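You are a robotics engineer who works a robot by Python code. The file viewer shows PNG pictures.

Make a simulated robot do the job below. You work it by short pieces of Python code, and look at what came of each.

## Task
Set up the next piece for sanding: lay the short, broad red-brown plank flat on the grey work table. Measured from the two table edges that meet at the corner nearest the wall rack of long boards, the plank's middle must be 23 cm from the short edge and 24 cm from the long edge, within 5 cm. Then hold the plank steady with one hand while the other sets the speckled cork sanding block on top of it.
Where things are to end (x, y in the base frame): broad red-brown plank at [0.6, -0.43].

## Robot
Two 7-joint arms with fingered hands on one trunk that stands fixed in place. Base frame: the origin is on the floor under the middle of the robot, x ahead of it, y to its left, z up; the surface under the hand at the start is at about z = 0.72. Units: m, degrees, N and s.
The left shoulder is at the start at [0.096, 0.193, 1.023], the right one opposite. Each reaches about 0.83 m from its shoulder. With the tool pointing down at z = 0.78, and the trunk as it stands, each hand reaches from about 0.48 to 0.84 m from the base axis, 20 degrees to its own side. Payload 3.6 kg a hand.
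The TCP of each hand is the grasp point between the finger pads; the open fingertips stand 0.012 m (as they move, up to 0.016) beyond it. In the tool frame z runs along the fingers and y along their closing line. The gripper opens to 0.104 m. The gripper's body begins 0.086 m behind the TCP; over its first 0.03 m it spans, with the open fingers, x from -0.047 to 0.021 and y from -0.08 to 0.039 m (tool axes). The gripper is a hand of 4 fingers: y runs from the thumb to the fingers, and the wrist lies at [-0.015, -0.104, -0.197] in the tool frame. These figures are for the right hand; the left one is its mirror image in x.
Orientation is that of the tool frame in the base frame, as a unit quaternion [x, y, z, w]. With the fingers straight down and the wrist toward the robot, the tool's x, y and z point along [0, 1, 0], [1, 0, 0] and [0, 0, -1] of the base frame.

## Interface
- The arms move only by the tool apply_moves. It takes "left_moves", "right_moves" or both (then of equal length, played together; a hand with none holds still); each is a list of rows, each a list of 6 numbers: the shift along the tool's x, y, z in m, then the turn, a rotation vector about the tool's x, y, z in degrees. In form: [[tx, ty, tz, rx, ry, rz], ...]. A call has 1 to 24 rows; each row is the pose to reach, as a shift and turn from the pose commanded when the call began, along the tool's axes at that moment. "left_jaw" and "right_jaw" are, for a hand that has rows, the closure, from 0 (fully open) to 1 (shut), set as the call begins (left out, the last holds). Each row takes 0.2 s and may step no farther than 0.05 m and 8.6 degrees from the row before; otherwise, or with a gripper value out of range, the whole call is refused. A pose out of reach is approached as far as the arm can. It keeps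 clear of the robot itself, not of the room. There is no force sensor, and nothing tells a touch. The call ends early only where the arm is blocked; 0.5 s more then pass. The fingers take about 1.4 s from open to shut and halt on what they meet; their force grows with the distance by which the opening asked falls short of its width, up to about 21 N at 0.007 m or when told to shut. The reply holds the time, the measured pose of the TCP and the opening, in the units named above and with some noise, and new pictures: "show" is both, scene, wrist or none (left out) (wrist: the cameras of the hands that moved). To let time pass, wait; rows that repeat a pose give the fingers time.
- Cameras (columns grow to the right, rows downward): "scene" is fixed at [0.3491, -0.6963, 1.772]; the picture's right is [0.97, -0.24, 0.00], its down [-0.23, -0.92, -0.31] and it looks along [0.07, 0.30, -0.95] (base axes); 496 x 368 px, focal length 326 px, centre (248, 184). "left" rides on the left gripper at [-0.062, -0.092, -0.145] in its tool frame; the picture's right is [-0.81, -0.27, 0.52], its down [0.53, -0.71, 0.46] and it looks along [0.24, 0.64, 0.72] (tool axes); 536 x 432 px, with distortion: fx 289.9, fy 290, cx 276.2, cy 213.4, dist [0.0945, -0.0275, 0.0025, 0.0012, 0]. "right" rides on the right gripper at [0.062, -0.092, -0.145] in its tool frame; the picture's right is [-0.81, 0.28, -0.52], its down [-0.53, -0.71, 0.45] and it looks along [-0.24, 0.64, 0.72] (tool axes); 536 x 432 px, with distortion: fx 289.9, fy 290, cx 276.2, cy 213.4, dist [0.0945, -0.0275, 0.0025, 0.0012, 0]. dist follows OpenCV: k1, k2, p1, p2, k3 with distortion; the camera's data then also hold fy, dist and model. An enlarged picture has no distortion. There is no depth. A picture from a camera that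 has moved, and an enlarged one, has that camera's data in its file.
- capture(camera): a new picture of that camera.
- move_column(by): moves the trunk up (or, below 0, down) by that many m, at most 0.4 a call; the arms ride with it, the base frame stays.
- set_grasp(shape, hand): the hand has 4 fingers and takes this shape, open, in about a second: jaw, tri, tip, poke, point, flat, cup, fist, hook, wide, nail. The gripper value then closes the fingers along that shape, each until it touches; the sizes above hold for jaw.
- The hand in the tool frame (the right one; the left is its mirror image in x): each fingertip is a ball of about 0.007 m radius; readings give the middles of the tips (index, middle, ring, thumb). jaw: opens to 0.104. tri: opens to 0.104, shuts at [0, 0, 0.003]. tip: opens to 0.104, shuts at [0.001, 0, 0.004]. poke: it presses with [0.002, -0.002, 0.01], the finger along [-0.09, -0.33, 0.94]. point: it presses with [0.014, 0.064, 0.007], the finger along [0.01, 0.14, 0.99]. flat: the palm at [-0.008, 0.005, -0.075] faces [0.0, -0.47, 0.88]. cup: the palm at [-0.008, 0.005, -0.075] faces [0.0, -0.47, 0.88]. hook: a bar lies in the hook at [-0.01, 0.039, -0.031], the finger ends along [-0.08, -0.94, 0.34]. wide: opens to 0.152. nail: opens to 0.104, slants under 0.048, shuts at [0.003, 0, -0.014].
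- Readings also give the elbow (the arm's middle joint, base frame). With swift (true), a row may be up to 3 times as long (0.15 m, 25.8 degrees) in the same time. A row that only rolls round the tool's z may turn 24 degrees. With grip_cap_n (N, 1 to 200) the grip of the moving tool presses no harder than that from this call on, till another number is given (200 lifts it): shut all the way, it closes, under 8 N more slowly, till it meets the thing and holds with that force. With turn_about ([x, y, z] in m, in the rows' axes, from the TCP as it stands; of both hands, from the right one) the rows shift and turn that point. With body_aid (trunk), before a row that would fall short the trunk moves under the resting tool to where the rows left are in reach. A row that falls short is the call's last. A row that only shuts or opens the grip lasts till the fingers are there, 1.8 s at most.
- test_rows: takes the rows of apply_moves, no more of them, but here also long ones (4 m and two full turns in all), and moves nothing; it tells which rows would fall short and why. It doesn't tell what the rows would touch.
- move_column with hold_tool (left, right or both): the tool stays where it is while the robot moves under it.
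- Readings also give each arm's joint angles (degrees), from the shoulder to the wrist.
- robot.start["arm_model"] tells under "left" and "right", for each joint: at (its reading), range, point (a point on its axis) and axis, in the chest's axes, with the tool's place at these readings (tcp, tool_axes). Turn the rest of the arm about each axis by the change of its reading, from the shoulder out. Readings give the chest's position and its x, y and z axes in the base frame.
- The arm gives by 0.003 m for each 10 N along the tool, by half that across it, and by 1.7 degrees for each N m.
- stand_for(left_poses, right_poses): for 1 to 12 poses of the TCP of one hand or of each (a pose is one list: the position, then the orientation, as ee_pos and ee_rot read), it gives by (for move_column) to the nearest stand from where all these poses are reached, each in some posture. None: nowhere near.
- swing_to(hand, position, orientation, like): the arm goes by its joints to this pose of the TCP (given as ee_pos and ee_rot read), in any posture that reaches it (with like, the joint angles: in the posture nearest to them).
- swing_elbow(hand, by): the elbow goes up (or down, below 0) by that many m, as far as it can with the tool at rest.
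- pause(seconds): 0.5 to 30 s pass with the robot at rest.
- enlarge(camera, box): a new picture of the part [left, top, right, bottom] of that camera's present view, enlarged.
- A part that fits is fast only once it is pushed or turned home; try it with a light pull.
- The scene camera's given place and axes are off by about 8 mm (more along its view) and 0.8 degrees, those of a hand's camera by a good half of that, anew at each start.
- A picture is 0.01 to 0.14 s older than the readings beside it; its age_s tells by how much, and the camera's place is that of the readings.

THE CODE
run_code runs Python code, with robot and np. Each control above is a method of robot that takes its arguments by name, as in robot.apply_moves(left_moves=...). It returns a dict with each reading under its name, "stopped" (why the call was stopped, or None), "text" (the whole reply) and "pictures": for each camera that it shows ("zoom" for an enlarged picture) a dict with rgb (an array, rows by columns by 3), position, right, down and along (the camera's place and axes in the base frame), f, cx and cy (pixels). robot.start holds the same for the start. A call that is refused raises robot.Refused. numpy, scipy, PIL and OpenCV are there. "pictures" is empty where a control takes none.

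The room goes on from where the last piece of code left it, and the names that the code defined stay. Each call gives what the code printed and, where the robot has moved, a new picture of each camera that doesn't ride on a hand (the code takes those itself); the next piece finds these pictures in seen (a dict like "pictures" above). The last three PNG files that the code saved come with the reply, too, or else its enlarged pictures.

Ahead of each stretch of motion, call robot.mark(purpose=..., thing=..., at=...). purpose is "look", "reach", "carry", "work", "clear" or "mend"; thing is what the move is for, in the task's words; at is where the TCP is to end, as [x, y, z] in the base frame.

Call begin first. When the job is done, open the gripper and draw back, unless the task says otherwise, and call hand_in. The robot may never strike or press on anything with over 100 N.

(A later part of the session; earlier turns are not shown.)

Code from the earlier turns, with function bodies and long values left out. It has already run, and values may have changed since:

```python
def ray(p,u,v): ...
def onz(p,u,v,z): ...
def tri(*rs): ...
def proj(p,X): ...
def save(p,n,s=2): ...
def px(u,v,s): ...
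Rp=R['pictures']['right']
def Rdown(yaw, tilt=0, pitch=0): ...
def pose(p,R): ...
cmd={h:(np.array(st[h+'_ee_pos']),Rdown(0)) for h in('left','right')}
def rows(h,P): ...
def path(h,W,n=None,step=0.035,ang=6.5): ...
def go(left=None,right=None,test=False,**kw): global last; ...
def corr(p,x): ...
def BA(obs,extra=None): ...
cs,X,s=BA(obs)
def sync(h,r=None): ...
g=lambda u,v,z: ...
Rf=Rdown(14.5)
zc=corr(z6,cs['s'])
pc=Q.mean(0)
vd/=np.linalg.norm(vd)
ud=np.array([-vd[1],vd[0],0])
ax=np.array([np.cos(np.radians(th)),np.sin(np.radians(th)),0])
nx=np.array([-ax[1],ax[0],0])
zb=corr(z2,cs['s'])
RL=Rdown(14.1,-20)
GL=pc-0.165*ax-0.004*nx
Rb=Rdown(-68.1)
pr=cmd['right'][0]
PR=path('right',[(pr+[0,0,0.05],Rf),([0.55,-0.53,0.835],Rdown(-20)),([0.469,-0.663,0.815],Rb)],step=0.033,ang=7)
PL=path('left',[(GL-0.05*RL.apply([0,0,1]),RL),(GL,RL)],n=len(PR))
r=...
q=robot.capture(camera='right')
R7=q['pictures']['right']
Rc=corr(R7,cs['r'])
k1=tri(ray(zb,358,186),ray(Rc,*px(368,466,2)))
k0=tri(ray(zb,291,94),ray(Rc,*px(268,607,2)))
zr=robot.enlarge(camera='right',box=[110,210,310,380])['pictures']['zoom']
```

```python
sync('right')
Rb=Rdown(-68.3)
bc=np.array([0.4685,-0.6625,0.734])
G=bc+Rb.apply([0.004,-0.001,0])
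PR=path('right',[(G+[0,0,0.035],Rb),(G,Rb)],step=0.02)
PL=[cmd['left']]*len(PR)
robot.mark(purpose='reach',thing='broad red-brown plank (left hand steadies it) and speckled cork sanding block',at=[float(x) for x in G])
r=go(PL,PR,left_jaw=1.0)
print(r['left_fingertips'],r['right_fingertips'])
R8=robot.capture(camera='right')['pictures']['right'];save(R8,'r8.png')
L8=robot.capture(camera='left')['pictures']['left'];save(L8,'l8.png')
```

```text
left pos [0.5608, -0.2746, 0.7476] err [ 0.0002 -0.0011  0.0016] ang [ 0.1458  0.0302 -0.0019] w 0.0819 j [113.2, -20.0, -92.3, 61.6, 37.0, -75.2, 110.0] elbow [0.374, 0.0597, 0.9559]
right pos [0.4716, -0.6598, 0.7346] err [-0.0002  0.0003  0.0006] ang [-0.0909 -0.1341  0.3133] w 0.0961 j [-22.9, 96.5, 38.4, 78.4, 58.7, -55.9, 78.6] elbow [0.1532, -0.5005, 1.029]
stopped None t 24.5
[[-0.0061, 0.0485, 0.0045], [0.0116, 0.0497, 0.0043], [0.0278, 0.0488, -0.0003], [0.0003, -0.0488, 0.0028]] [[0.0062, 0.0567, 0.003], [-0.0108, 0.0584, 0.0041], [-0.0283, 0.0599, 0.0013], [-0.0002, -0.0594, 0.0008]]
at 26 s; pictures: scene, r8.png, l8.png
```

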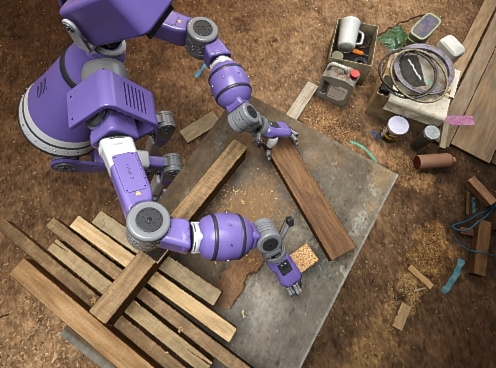

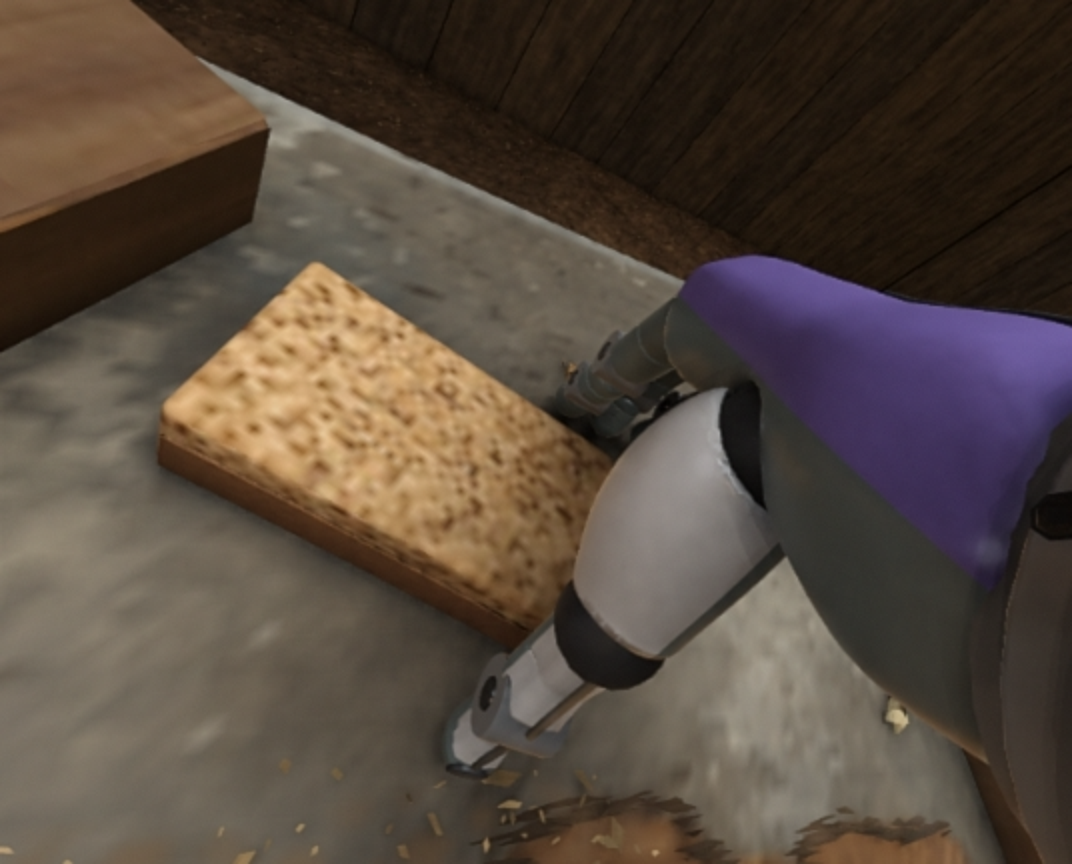

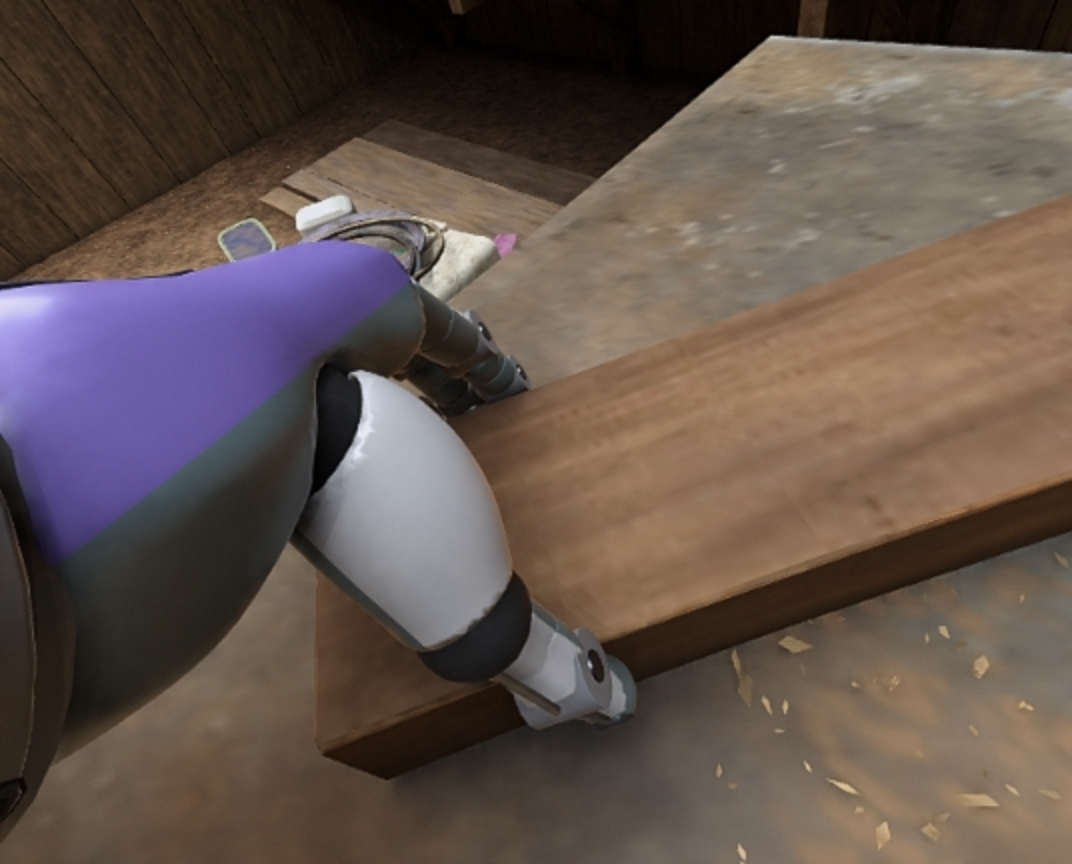

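```python
r=go(None,[cmd['right']],right_jaw=1.0)
print(r['right_fingertips'],r['left_width'])
R9=robot.capture(camera='right')['pictures']['right'];save(R9,'r9.png')
Rc=corr(R9,cs['r']);p0=np.array(r['right_ee_pos'])
Rp_=Rdown(14.1)
BT=pc+0.025*ax+Rp_.apply([0.004,0,0]);BT[2]=p0[2]+0.039;print(BT)
sync('right')
pr=cmd['right'][0]
PR=path('right',[(pr+[0,0,0.04],Rdown(-66)),([0.535,-0.575,0.825],Rdown(-28)),([BT[0]-0.002,BT[1]-0.004,0.805],Rp_)],step=0.03,ang=7)
PR+=[(np.array([BT[0],BT[1],BT[2]+dz]),Rp_) for dz in (0.017,0.008,0.002,-0.001)]
for p,R in PR:print(p)
go(None,PR,test=True)
```

```text
right pos [0.4716, -0.6598, 0.7347] err [-0.0002  0.0003  0.0007] ang [-0.0694 -0.2466  0.3133] w 0.0621 j [-22.9, 96.4, 38.5, 78.5, 58.6, -56.0, 78.7] elbow [0.1532, -0.5005, 1.029]
stopped None t 30.7
[[0.0057, 0.0414, 0.0056], [-0.0107, 0.0394, 0.004], [-0.0267, 0.0398, 0.0005], [0.0013, -0.0307, 0.0022]] 0.0819
[ 0.6098 -0.4529  0.7737]
[ 0.4716 -0.6598  0.7523]
[ 0.4716 -0.6598  0.7707]
[ 0.4727 -0.6584  0.7827]
[ 0.4782 -0.6514  0.7942]
[ 0.488  -0.6386  0.8051]
[ 0.5013 -0.6212  0.8144]
[ 0.5161 -0.6013  0.8212]
[ 0.5303 -0.5818  0.8247]
[ 0.5422 -0.5644  0.825 ]
[ 0.5536 -0.5469  0.8246]
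[ 0.5648 -0.5294  0.8236]
[ 0.5753 -0.5123  0.8215]
[ 0.5852 -0.496   0.8183]
[ 0.594  -0.481   0.8142]
[ 0.6016 -0.4678  0.8096]
[ 0.6078 -0.4569  0.805 ]
[ 0.6098 -0.4529  0.7907]
[ 0.6098 -0.4529  0.7817]
[ 0.6098 -0.4529  0.7757]
[ 0.6098 -0.4529  0.7727]
20 every row is in reach
right fingertips at the last pose, as now bent (base frame): [[0.649, -0.436, 0.767], [0.652, -0.453, 0.769], [0.656, -0.468, 0.773], [0.58, -0.459, 0.77]]
at 31 s; pictures: scene, r9.png
```

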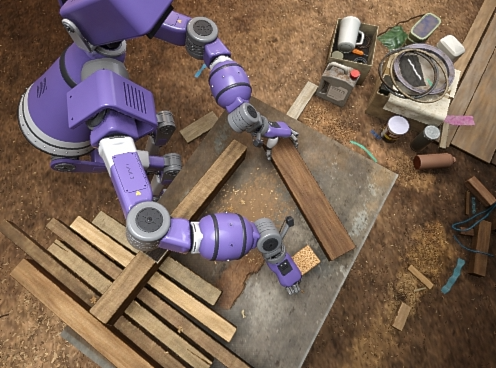

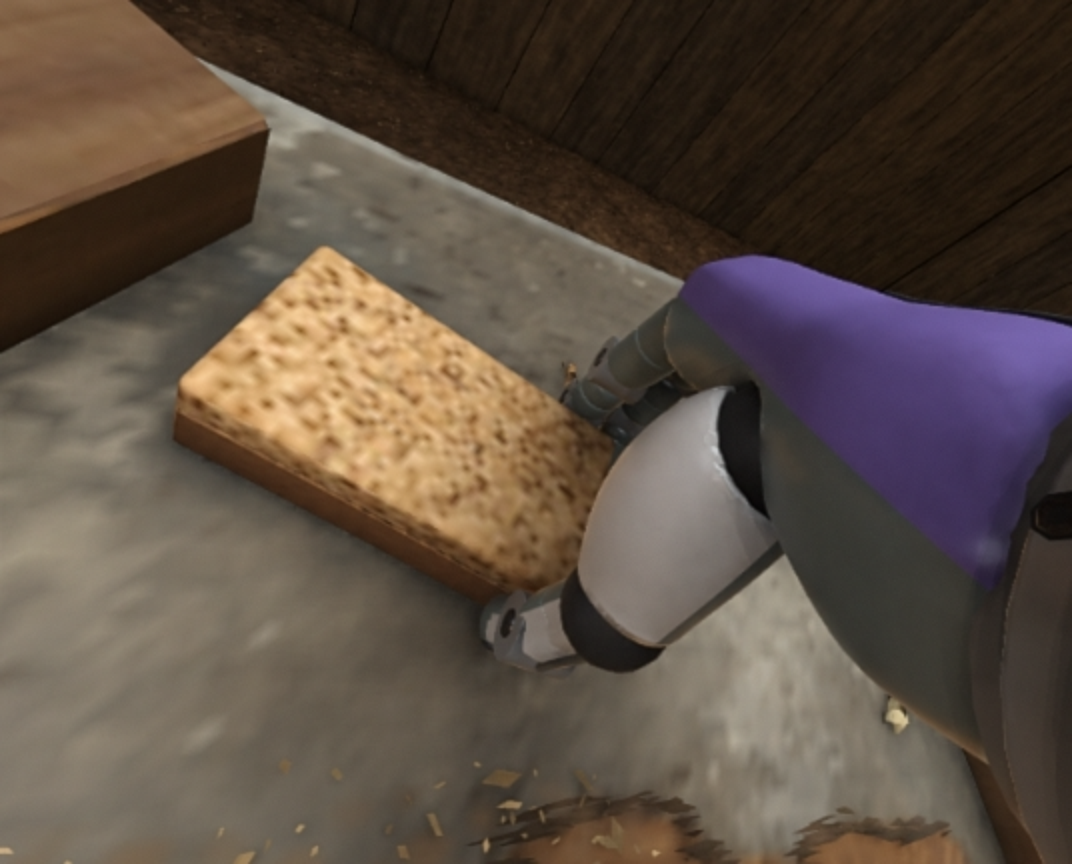

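```python
BT=pc+0.025*ax+Rp_.apply([0.004,-0.005,0]);BT[2]=p0[2]+0.039
PR=path('right',[(pr+[0,0,0.04],Rdown(-66)),([0.533,-0.575,0.825],Rdown(-28)),([BT[0]-0.002,BT[1]-0.004,0.805],Rp_)],step=0.03,ang=7)
PR+=[(np.array([BT[0],BT[1],BT[2]+dz]),Rp_) for dz in (0.017,0.008,0.002,-0.001)]
robot.mark(purpose='carry',thing='speckled cork sanding block',at=[float(x) for x in BT])
r=go(None,PR)
print(r['right_fingertips'],r['left_width'],r['left_ee_pos'],r['left_fingertips'])
R10=robot.capture(camera='right')['pictures']['right'];save(R10,'r10.png')
L10=robot.capture(camera='left')['pictures']['left'];save(L10,'l10.png')
```

```text
right pos [0.6069, -0.4529, 0.7727] err [0.0019 0.0013 0.    ] ang [ 0.2511 -0.0506  0.0295] w 0.0483 j [-31.9, 112.0, 49.1, 74.6, 116.8, -36.4, -20.5] elbow [0.2316, -0.4731, 1.0537]
stopped None t 35.0
[[0.007, 0.0445, 0.0038], [-0.0121, 0.0265, 0.0033], [-0.0272, 0.0314, 0.0004], [0.0, -0.0255, 0.0019]] 0.0819 [0.561, -0.2747, 0.7477] [[-0.0061, 0.0485, 0.0045], [0.0116, 0.0497, 0.0043], [0.028, 0.0493, -0.001], [0.0003, -0.0488, 0.0028]]
at 35 s; pictures: scene, r10.png, l10.png
```

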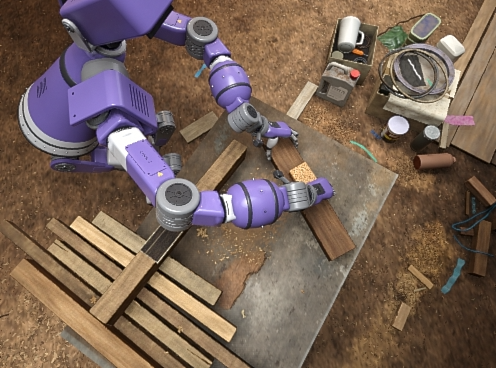

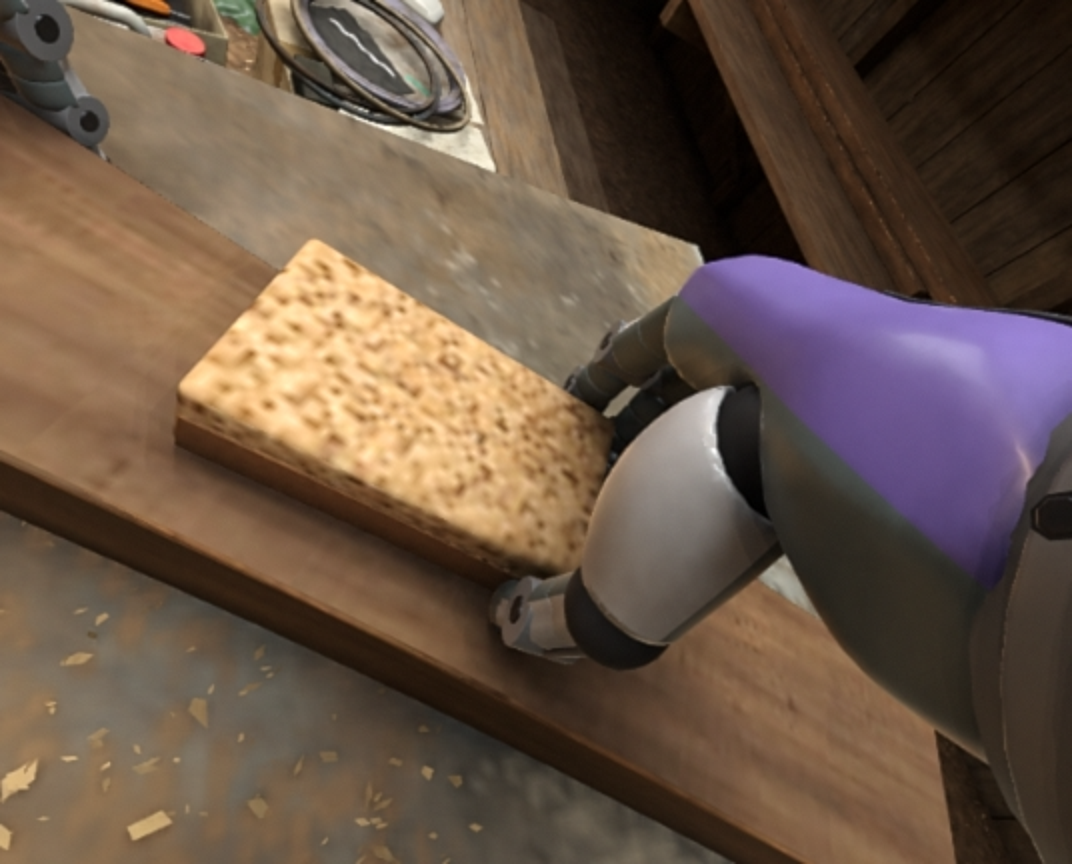

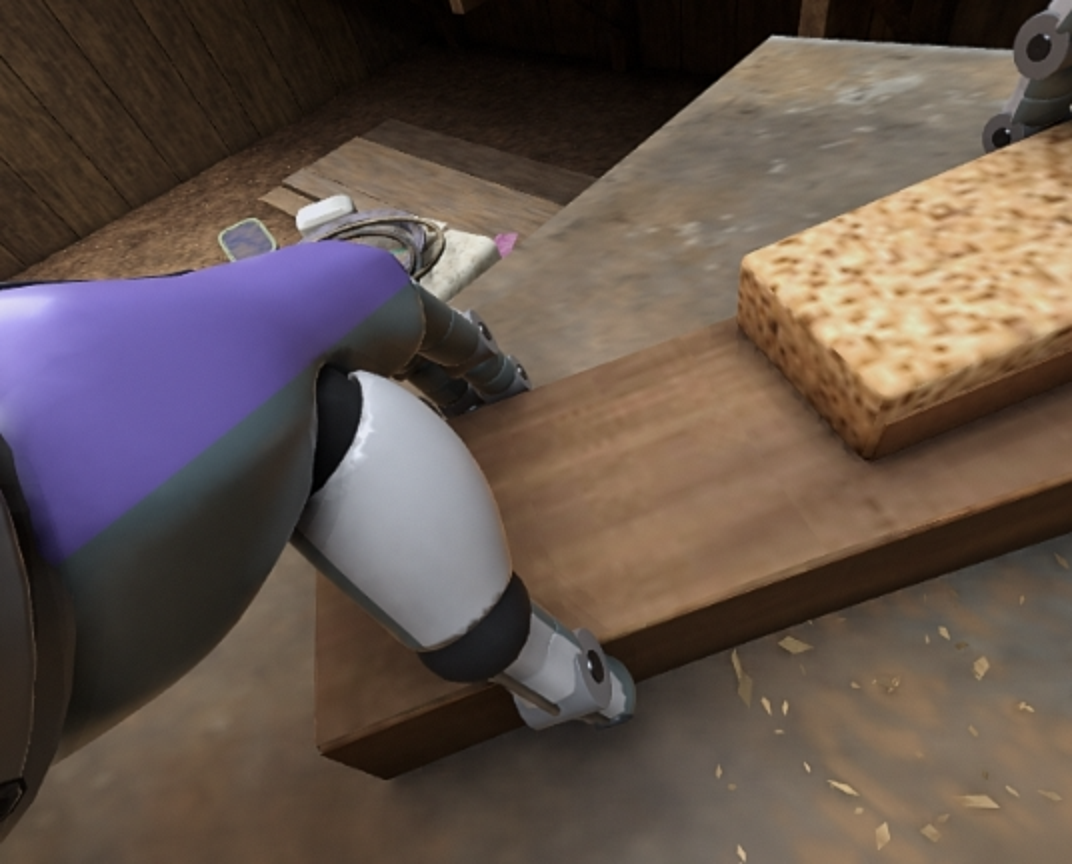

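```python
Rc=corr(R10,cs['r']);Lc=corr(L10,cs['l'])
F=lambda P:np.round([(P-pc)@ax,(P-pc)@nx,P[2]],4)
for a_,b_ in (((178,385),(882,402)),((314,238),(742,259)),((175,441),(870,459))):
    t=tri(ray(Rc,*px(*a_,2)),ray(Lc,*px(*b_,2)));print(F(t[0]),t[1])
print('bottom edge',F(onz(Rc,*px(175,441,2),.756)),F(onz(Rc,*px(490,588,2),.756)),F(onz(Lc,*px(870,459,2),.756)),F(onz(Lc,*px(1070,381,2),.756)),F(onz(Lc,*px(738,325,2),.756)))
print('top',[F(onz(Rc,*px(u,v,2),.786)) for u,v in ((178,385),(314,238),(608,418),(540,565))])
print('TCP',F(np.array(r['right_ee_pos'])))
zr=robot.enlarge(camera='right',box=[200,150,370,340])['pictures']['zoom'];save(zr,'zr.png')
zs=robot.enlarge(camera='scene',box=[265,150,355,220])['pictures']['zoom'];save(zs,'zs.png')
```

```text
[-0.0775 -0.0232  0.7839] [0.0008, 0.0008]
[-0.0806  0.0377  0.7859] [0.0019, 0.0019]
[-0.0757 -0.0242  0.7601] [0.0011, 0.0011]
bottom edge [-0.0765 -0.0236  0.756 ] [ 0.0173 -0.0183  0.756 ] [-0.0733 -0.0209  0.756 ] [-0.0159 -0.0183  0.756 ] [-0.0784  0.0434  0.756 ]
top [array([-0.0767, -0.0251,  0.786 ]), array([-0.0799,  0.035 ,  0.786 ]), array([0.0251, 0.0418, 0.786 ]), array([ 0.0181, -0.0197,  0.786 ])]
TCP [ 0.0203 -0.0028  0.7727]
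at 35 s; pictures: zr.png, zs.png
```

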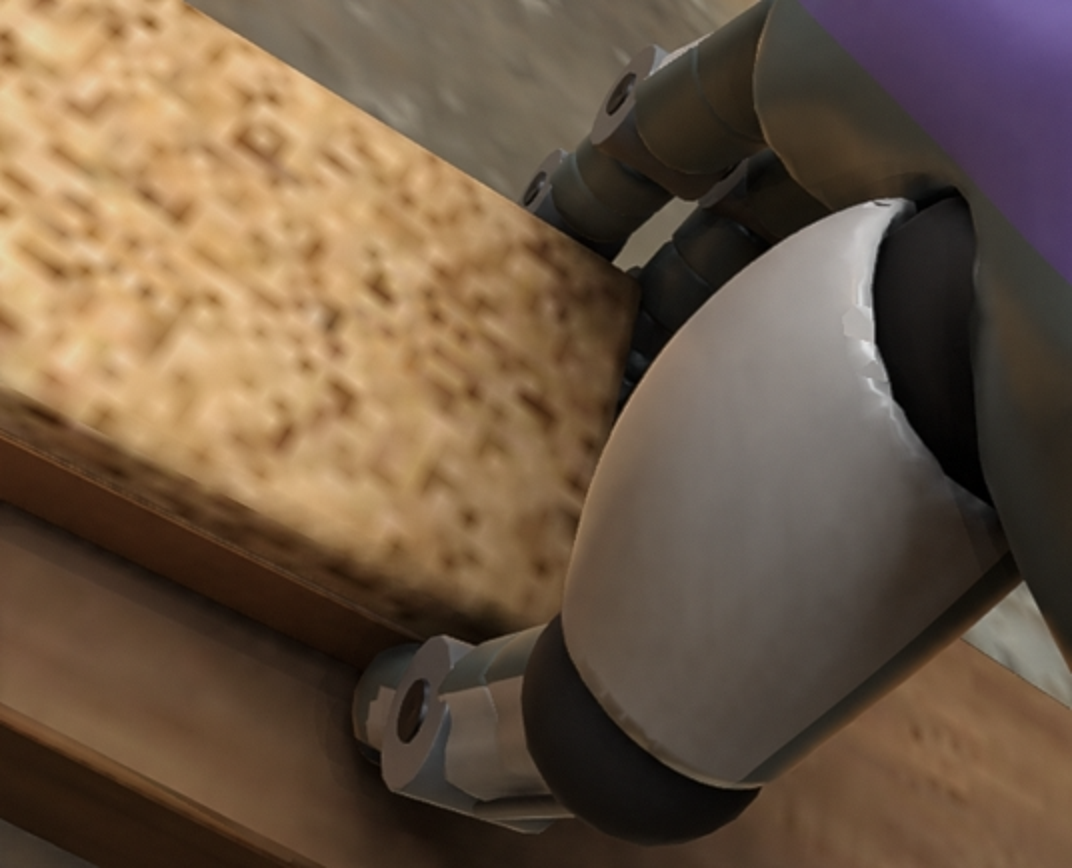

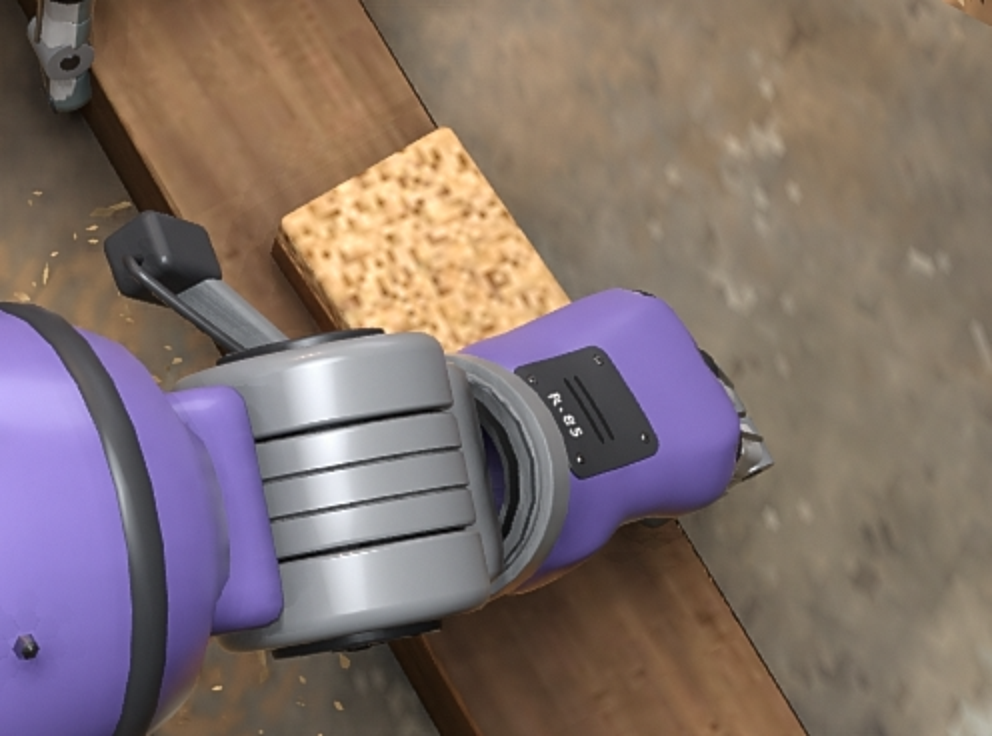

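```python
c8=corr(R8,cs['r']);print('block corners before the grip',onz(c8,*px(160,408,2),.746),onz(c8,*px(316,260,2),.746))
pr=cmd['right'][0]
robot.mark(purpose='clear',thing='speckled cork sanding block',at=[0.55,-0.52,0.90])
r=go(None,[cmd['right']],right_jaw=0.0)
print(r['right_fingertips'])
if r['right_width']>0.09:
    PR=path('right',[(pr+[0,0,0.05],Rp_),([0.55,-0.52,0.90],Rdown(0))],step=0.03)
    r=go(None,PR)
    print(r['left_width'])
    L11=robot.capture(camera='left')['pictures']['left'];save(L11,'l11.png')
```

```text
block corners before the grip [ 0.5544 -0.5956  0.746 ] [ 0.5768 -0.6519  0.746 ]
right pos [0.6069, -0.4528, 0.7728] err [0.0019 0.0014 0.0001] ang [ 0.1807 -0.1409  0.0295] w 0.0982 j [-31.9, 112.0, 49.1, 74.7, 116.8, -36.3, -20.5] elbow [0.2316, -0.4731, 1.0537]
stopped None t 40.1
[[0.0067, 0.0578, 0.0028], [-0.0115, 0.0587, 0.0037], [-0.0268, 0.0602, -0.0001], [-0.0006, -0.0598, 0.0027]]
right pos [0.5498, -0.5183, 0.9005] err [-0.0002  0.0017  0.0005] ang [-0.081  -0.2431  0.3242] w 0.0982 j [-6.6, 99.6, 49.4, 80.9, 97.5, -59.3, -2.2] elbow [0.1608, -0.4954, 1.0611]
stopped None t 42.1
0.0818
at 42 s; pictures: scene, l11.png
```

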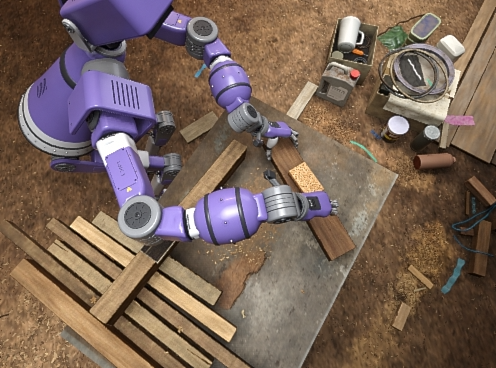

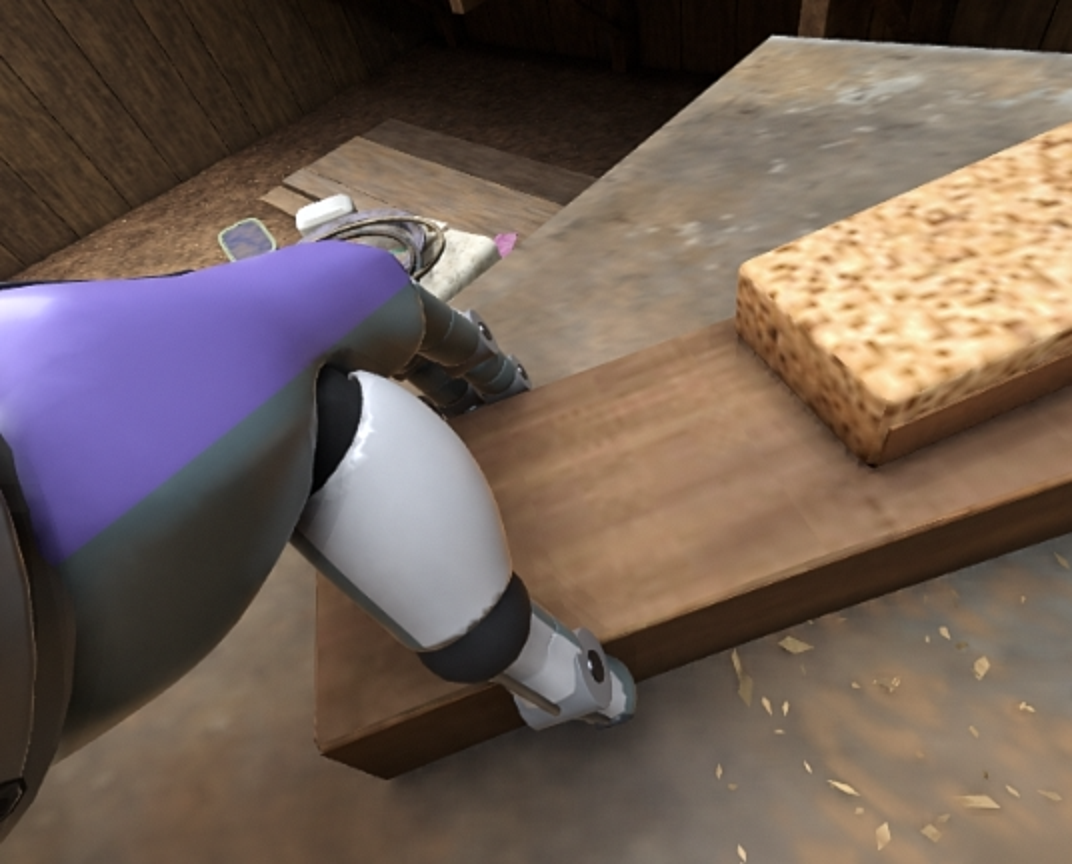

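```python
robot.mark(purpose='clear',thing='broad red-brown plank',at=[0.53,-0.15,0.90])
r=go([cmd['left']],None,left_jaw=0.0)
print(r['left_fingertips'])
if r['left_width']>0.093:
    pl=cmd['left'][0]
    PL=path('left',[(pl-0.05*RL.apply([0,0,1]),RL),([0.53,-0.15,0.90],RL)],step=0.03)
    r=go(PL,None)
zf=robot.enlarge(camera='scene',box=[215,110,425,275])['pictures']['zoom'];save(zf,'zf.png',3)
L12=robot.capture(camera='left')['pictures']['left'];save(L12,'l12.png')
R12=robot.capture(camera='right')['pictures']['right'];save(R12,'r12.png')
```

```text
left pos [0.561, -0.2745, 0.7478] err [ 0.0004 -0.001   0.0018] ang [ 0.2192 -0.0269  0.1028] w 0.0963 j [113.2, -20.0, -92.2, 61.6, 37.1, -75.3, 110.0] elbow [0.37, 0.0615, 0.9526]
stopped None t 47.3
[[-0.0061, 0.0597, 0.0032], [0.0113, 0.0594, 0.0041], [0.0276, 0.0603, -0.0001], [0.0, -0.06, 0.0025]]
left pos [0.5269, -0.1501, 0.8992] err [-0.0031 -0.0001 -0.0008] ang [-0.0087 -0.1355  0.1116] w 0.0963 j [131.1, 5.2, -84.1, 100.8, 54.2, -91.3, 114.5] elbow [0.4072, 0.1931, 1.0493]
stopped None t 49.9
at 54 s; pictures: scene, zf.png, l12.png, r12.png
```

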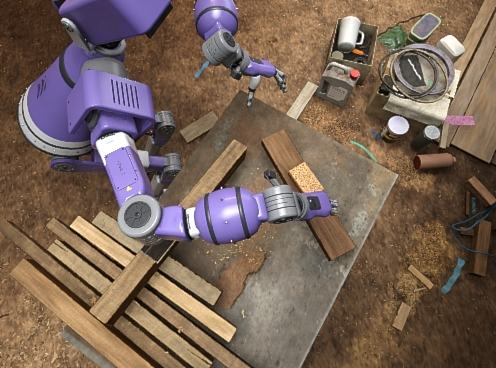

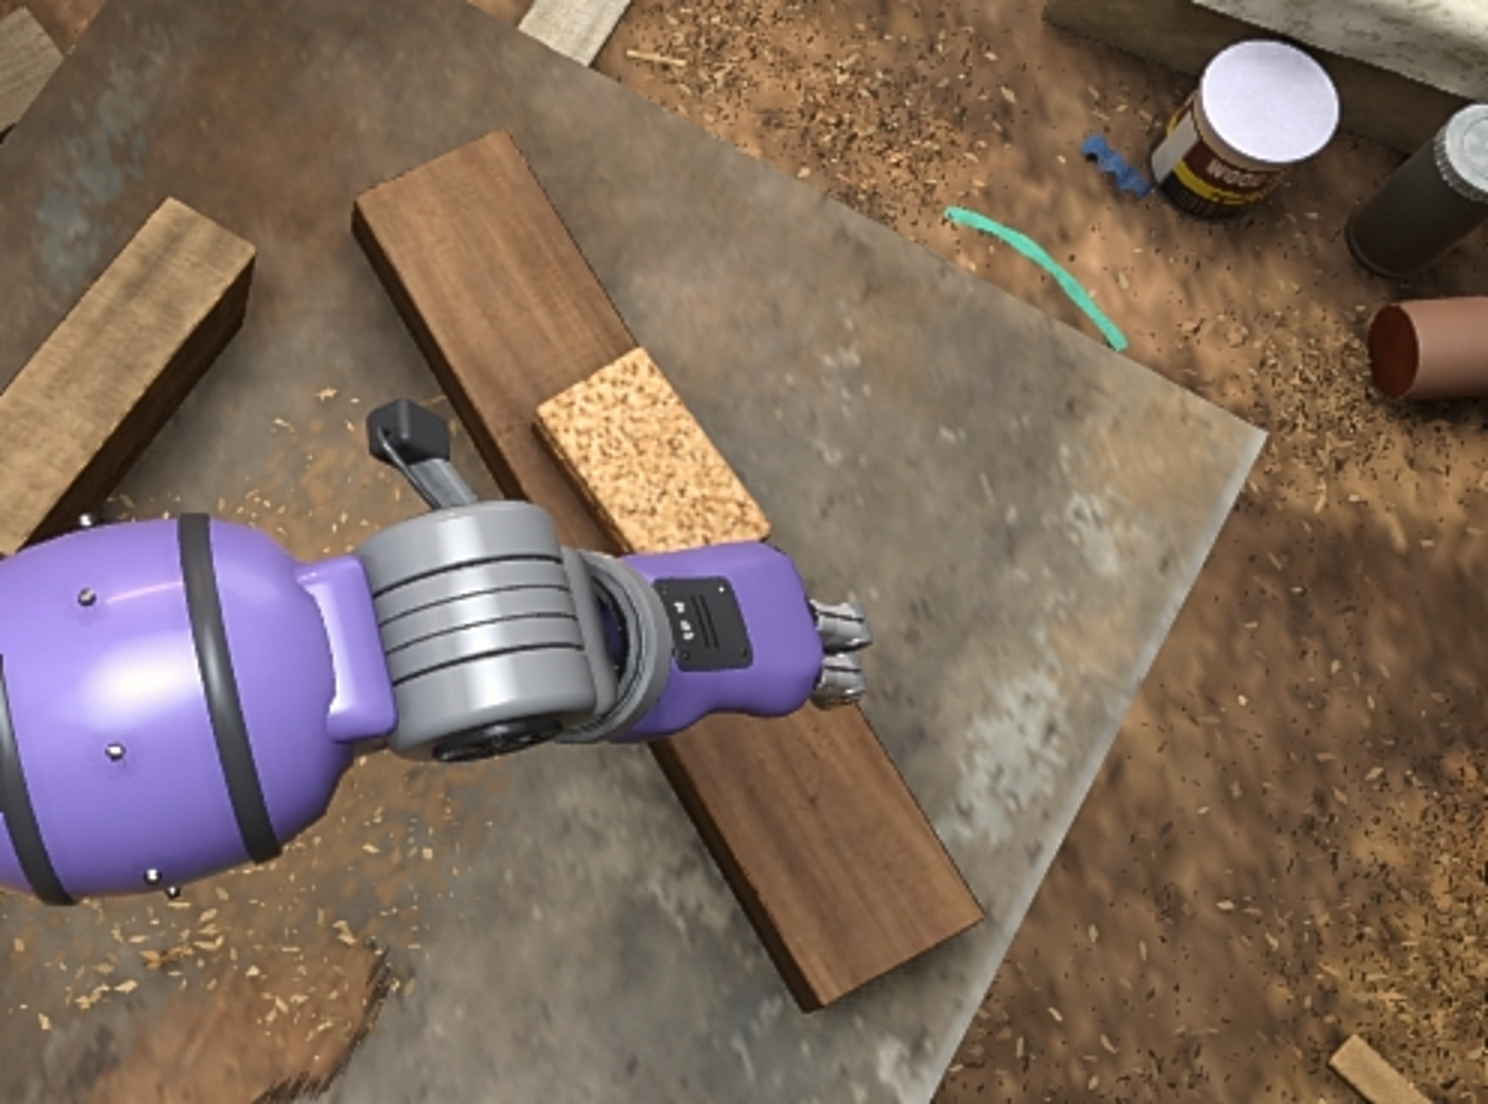

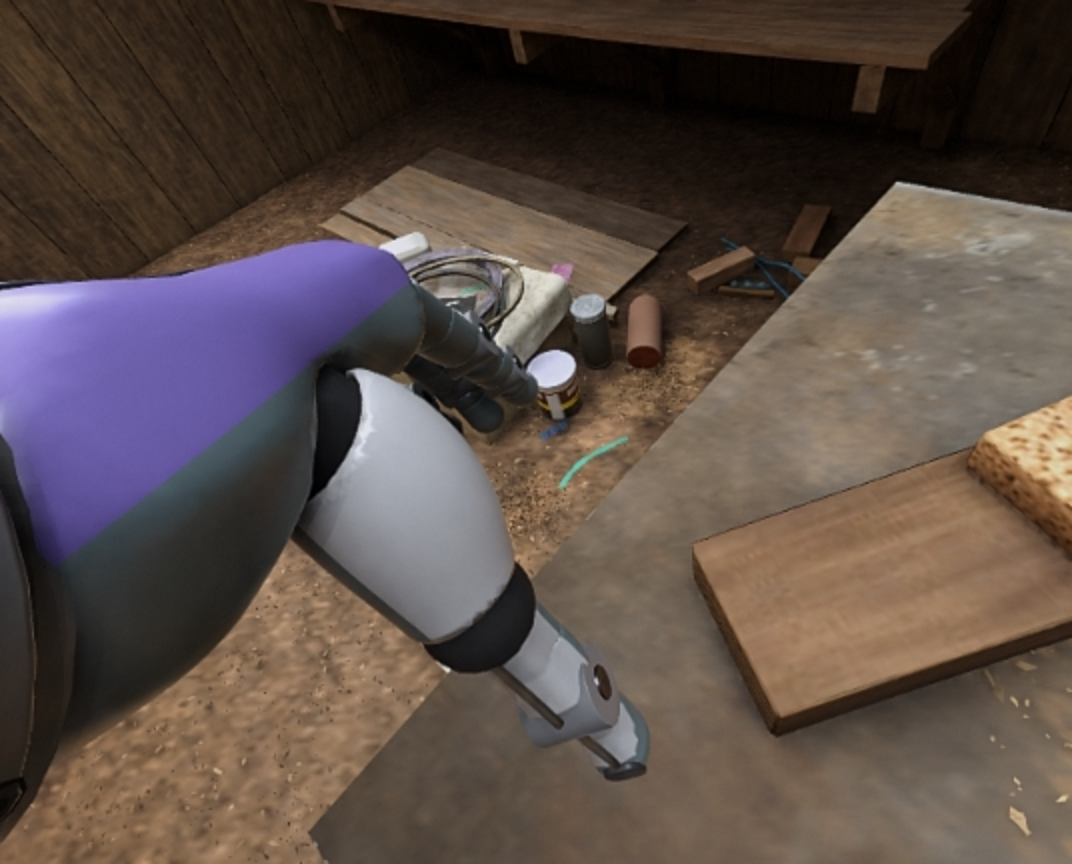

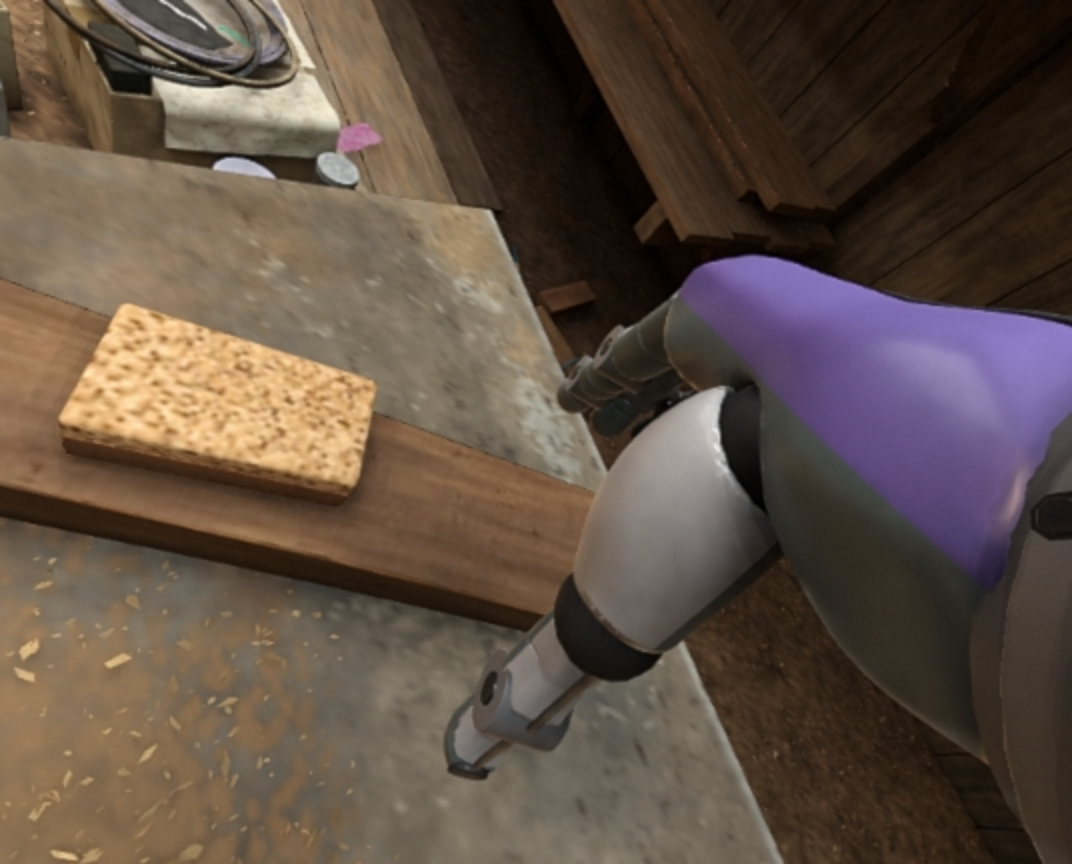

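```python
zc=corr(zf,cs['s'])
Q=np.array([onz(zc,*px(u,v,3),0.756) for u,v in [(503,129),(355,201),(822,1006),(985,917)]]);m=Q.mean(0)
Cc=onz(zc,*px(1269,433,3),.7168)
print('plank middle',m,'short edge',(m-Cc)@ud,'long edge',(m-Cc)@vd)
Rc=corr(R12,cs['r'])
print('block',[F(onz(Rc,*px(u,v,2),.786)) for u,v in ((58,417),(123,302),(378,380),(353,489))])
print('beam',onz(zc,*px(256,250,3),.789),X['b2'])
```

```text
plank middle [ 0.6039 -0.4335  0.756 ] short edge 0.23204497871484367 long edge 0.24190266545780123
block [array([-0.0791, -0.027 ,  0.786 ]), array([-0.0832,  0.032 ,  0.786 ]), array([0.0247, 0.0417, 0.786 ]), array([ 0.0286, -0.0218,  0.786 ])]
beam [ 0.4468 -0.2547  0.789 ] [ 0.4471 -0.2539  0.7888]
at 54 s; pictures: none, as the robot has not moved
```

Request:
hand_in()

```text
Handed in.
```

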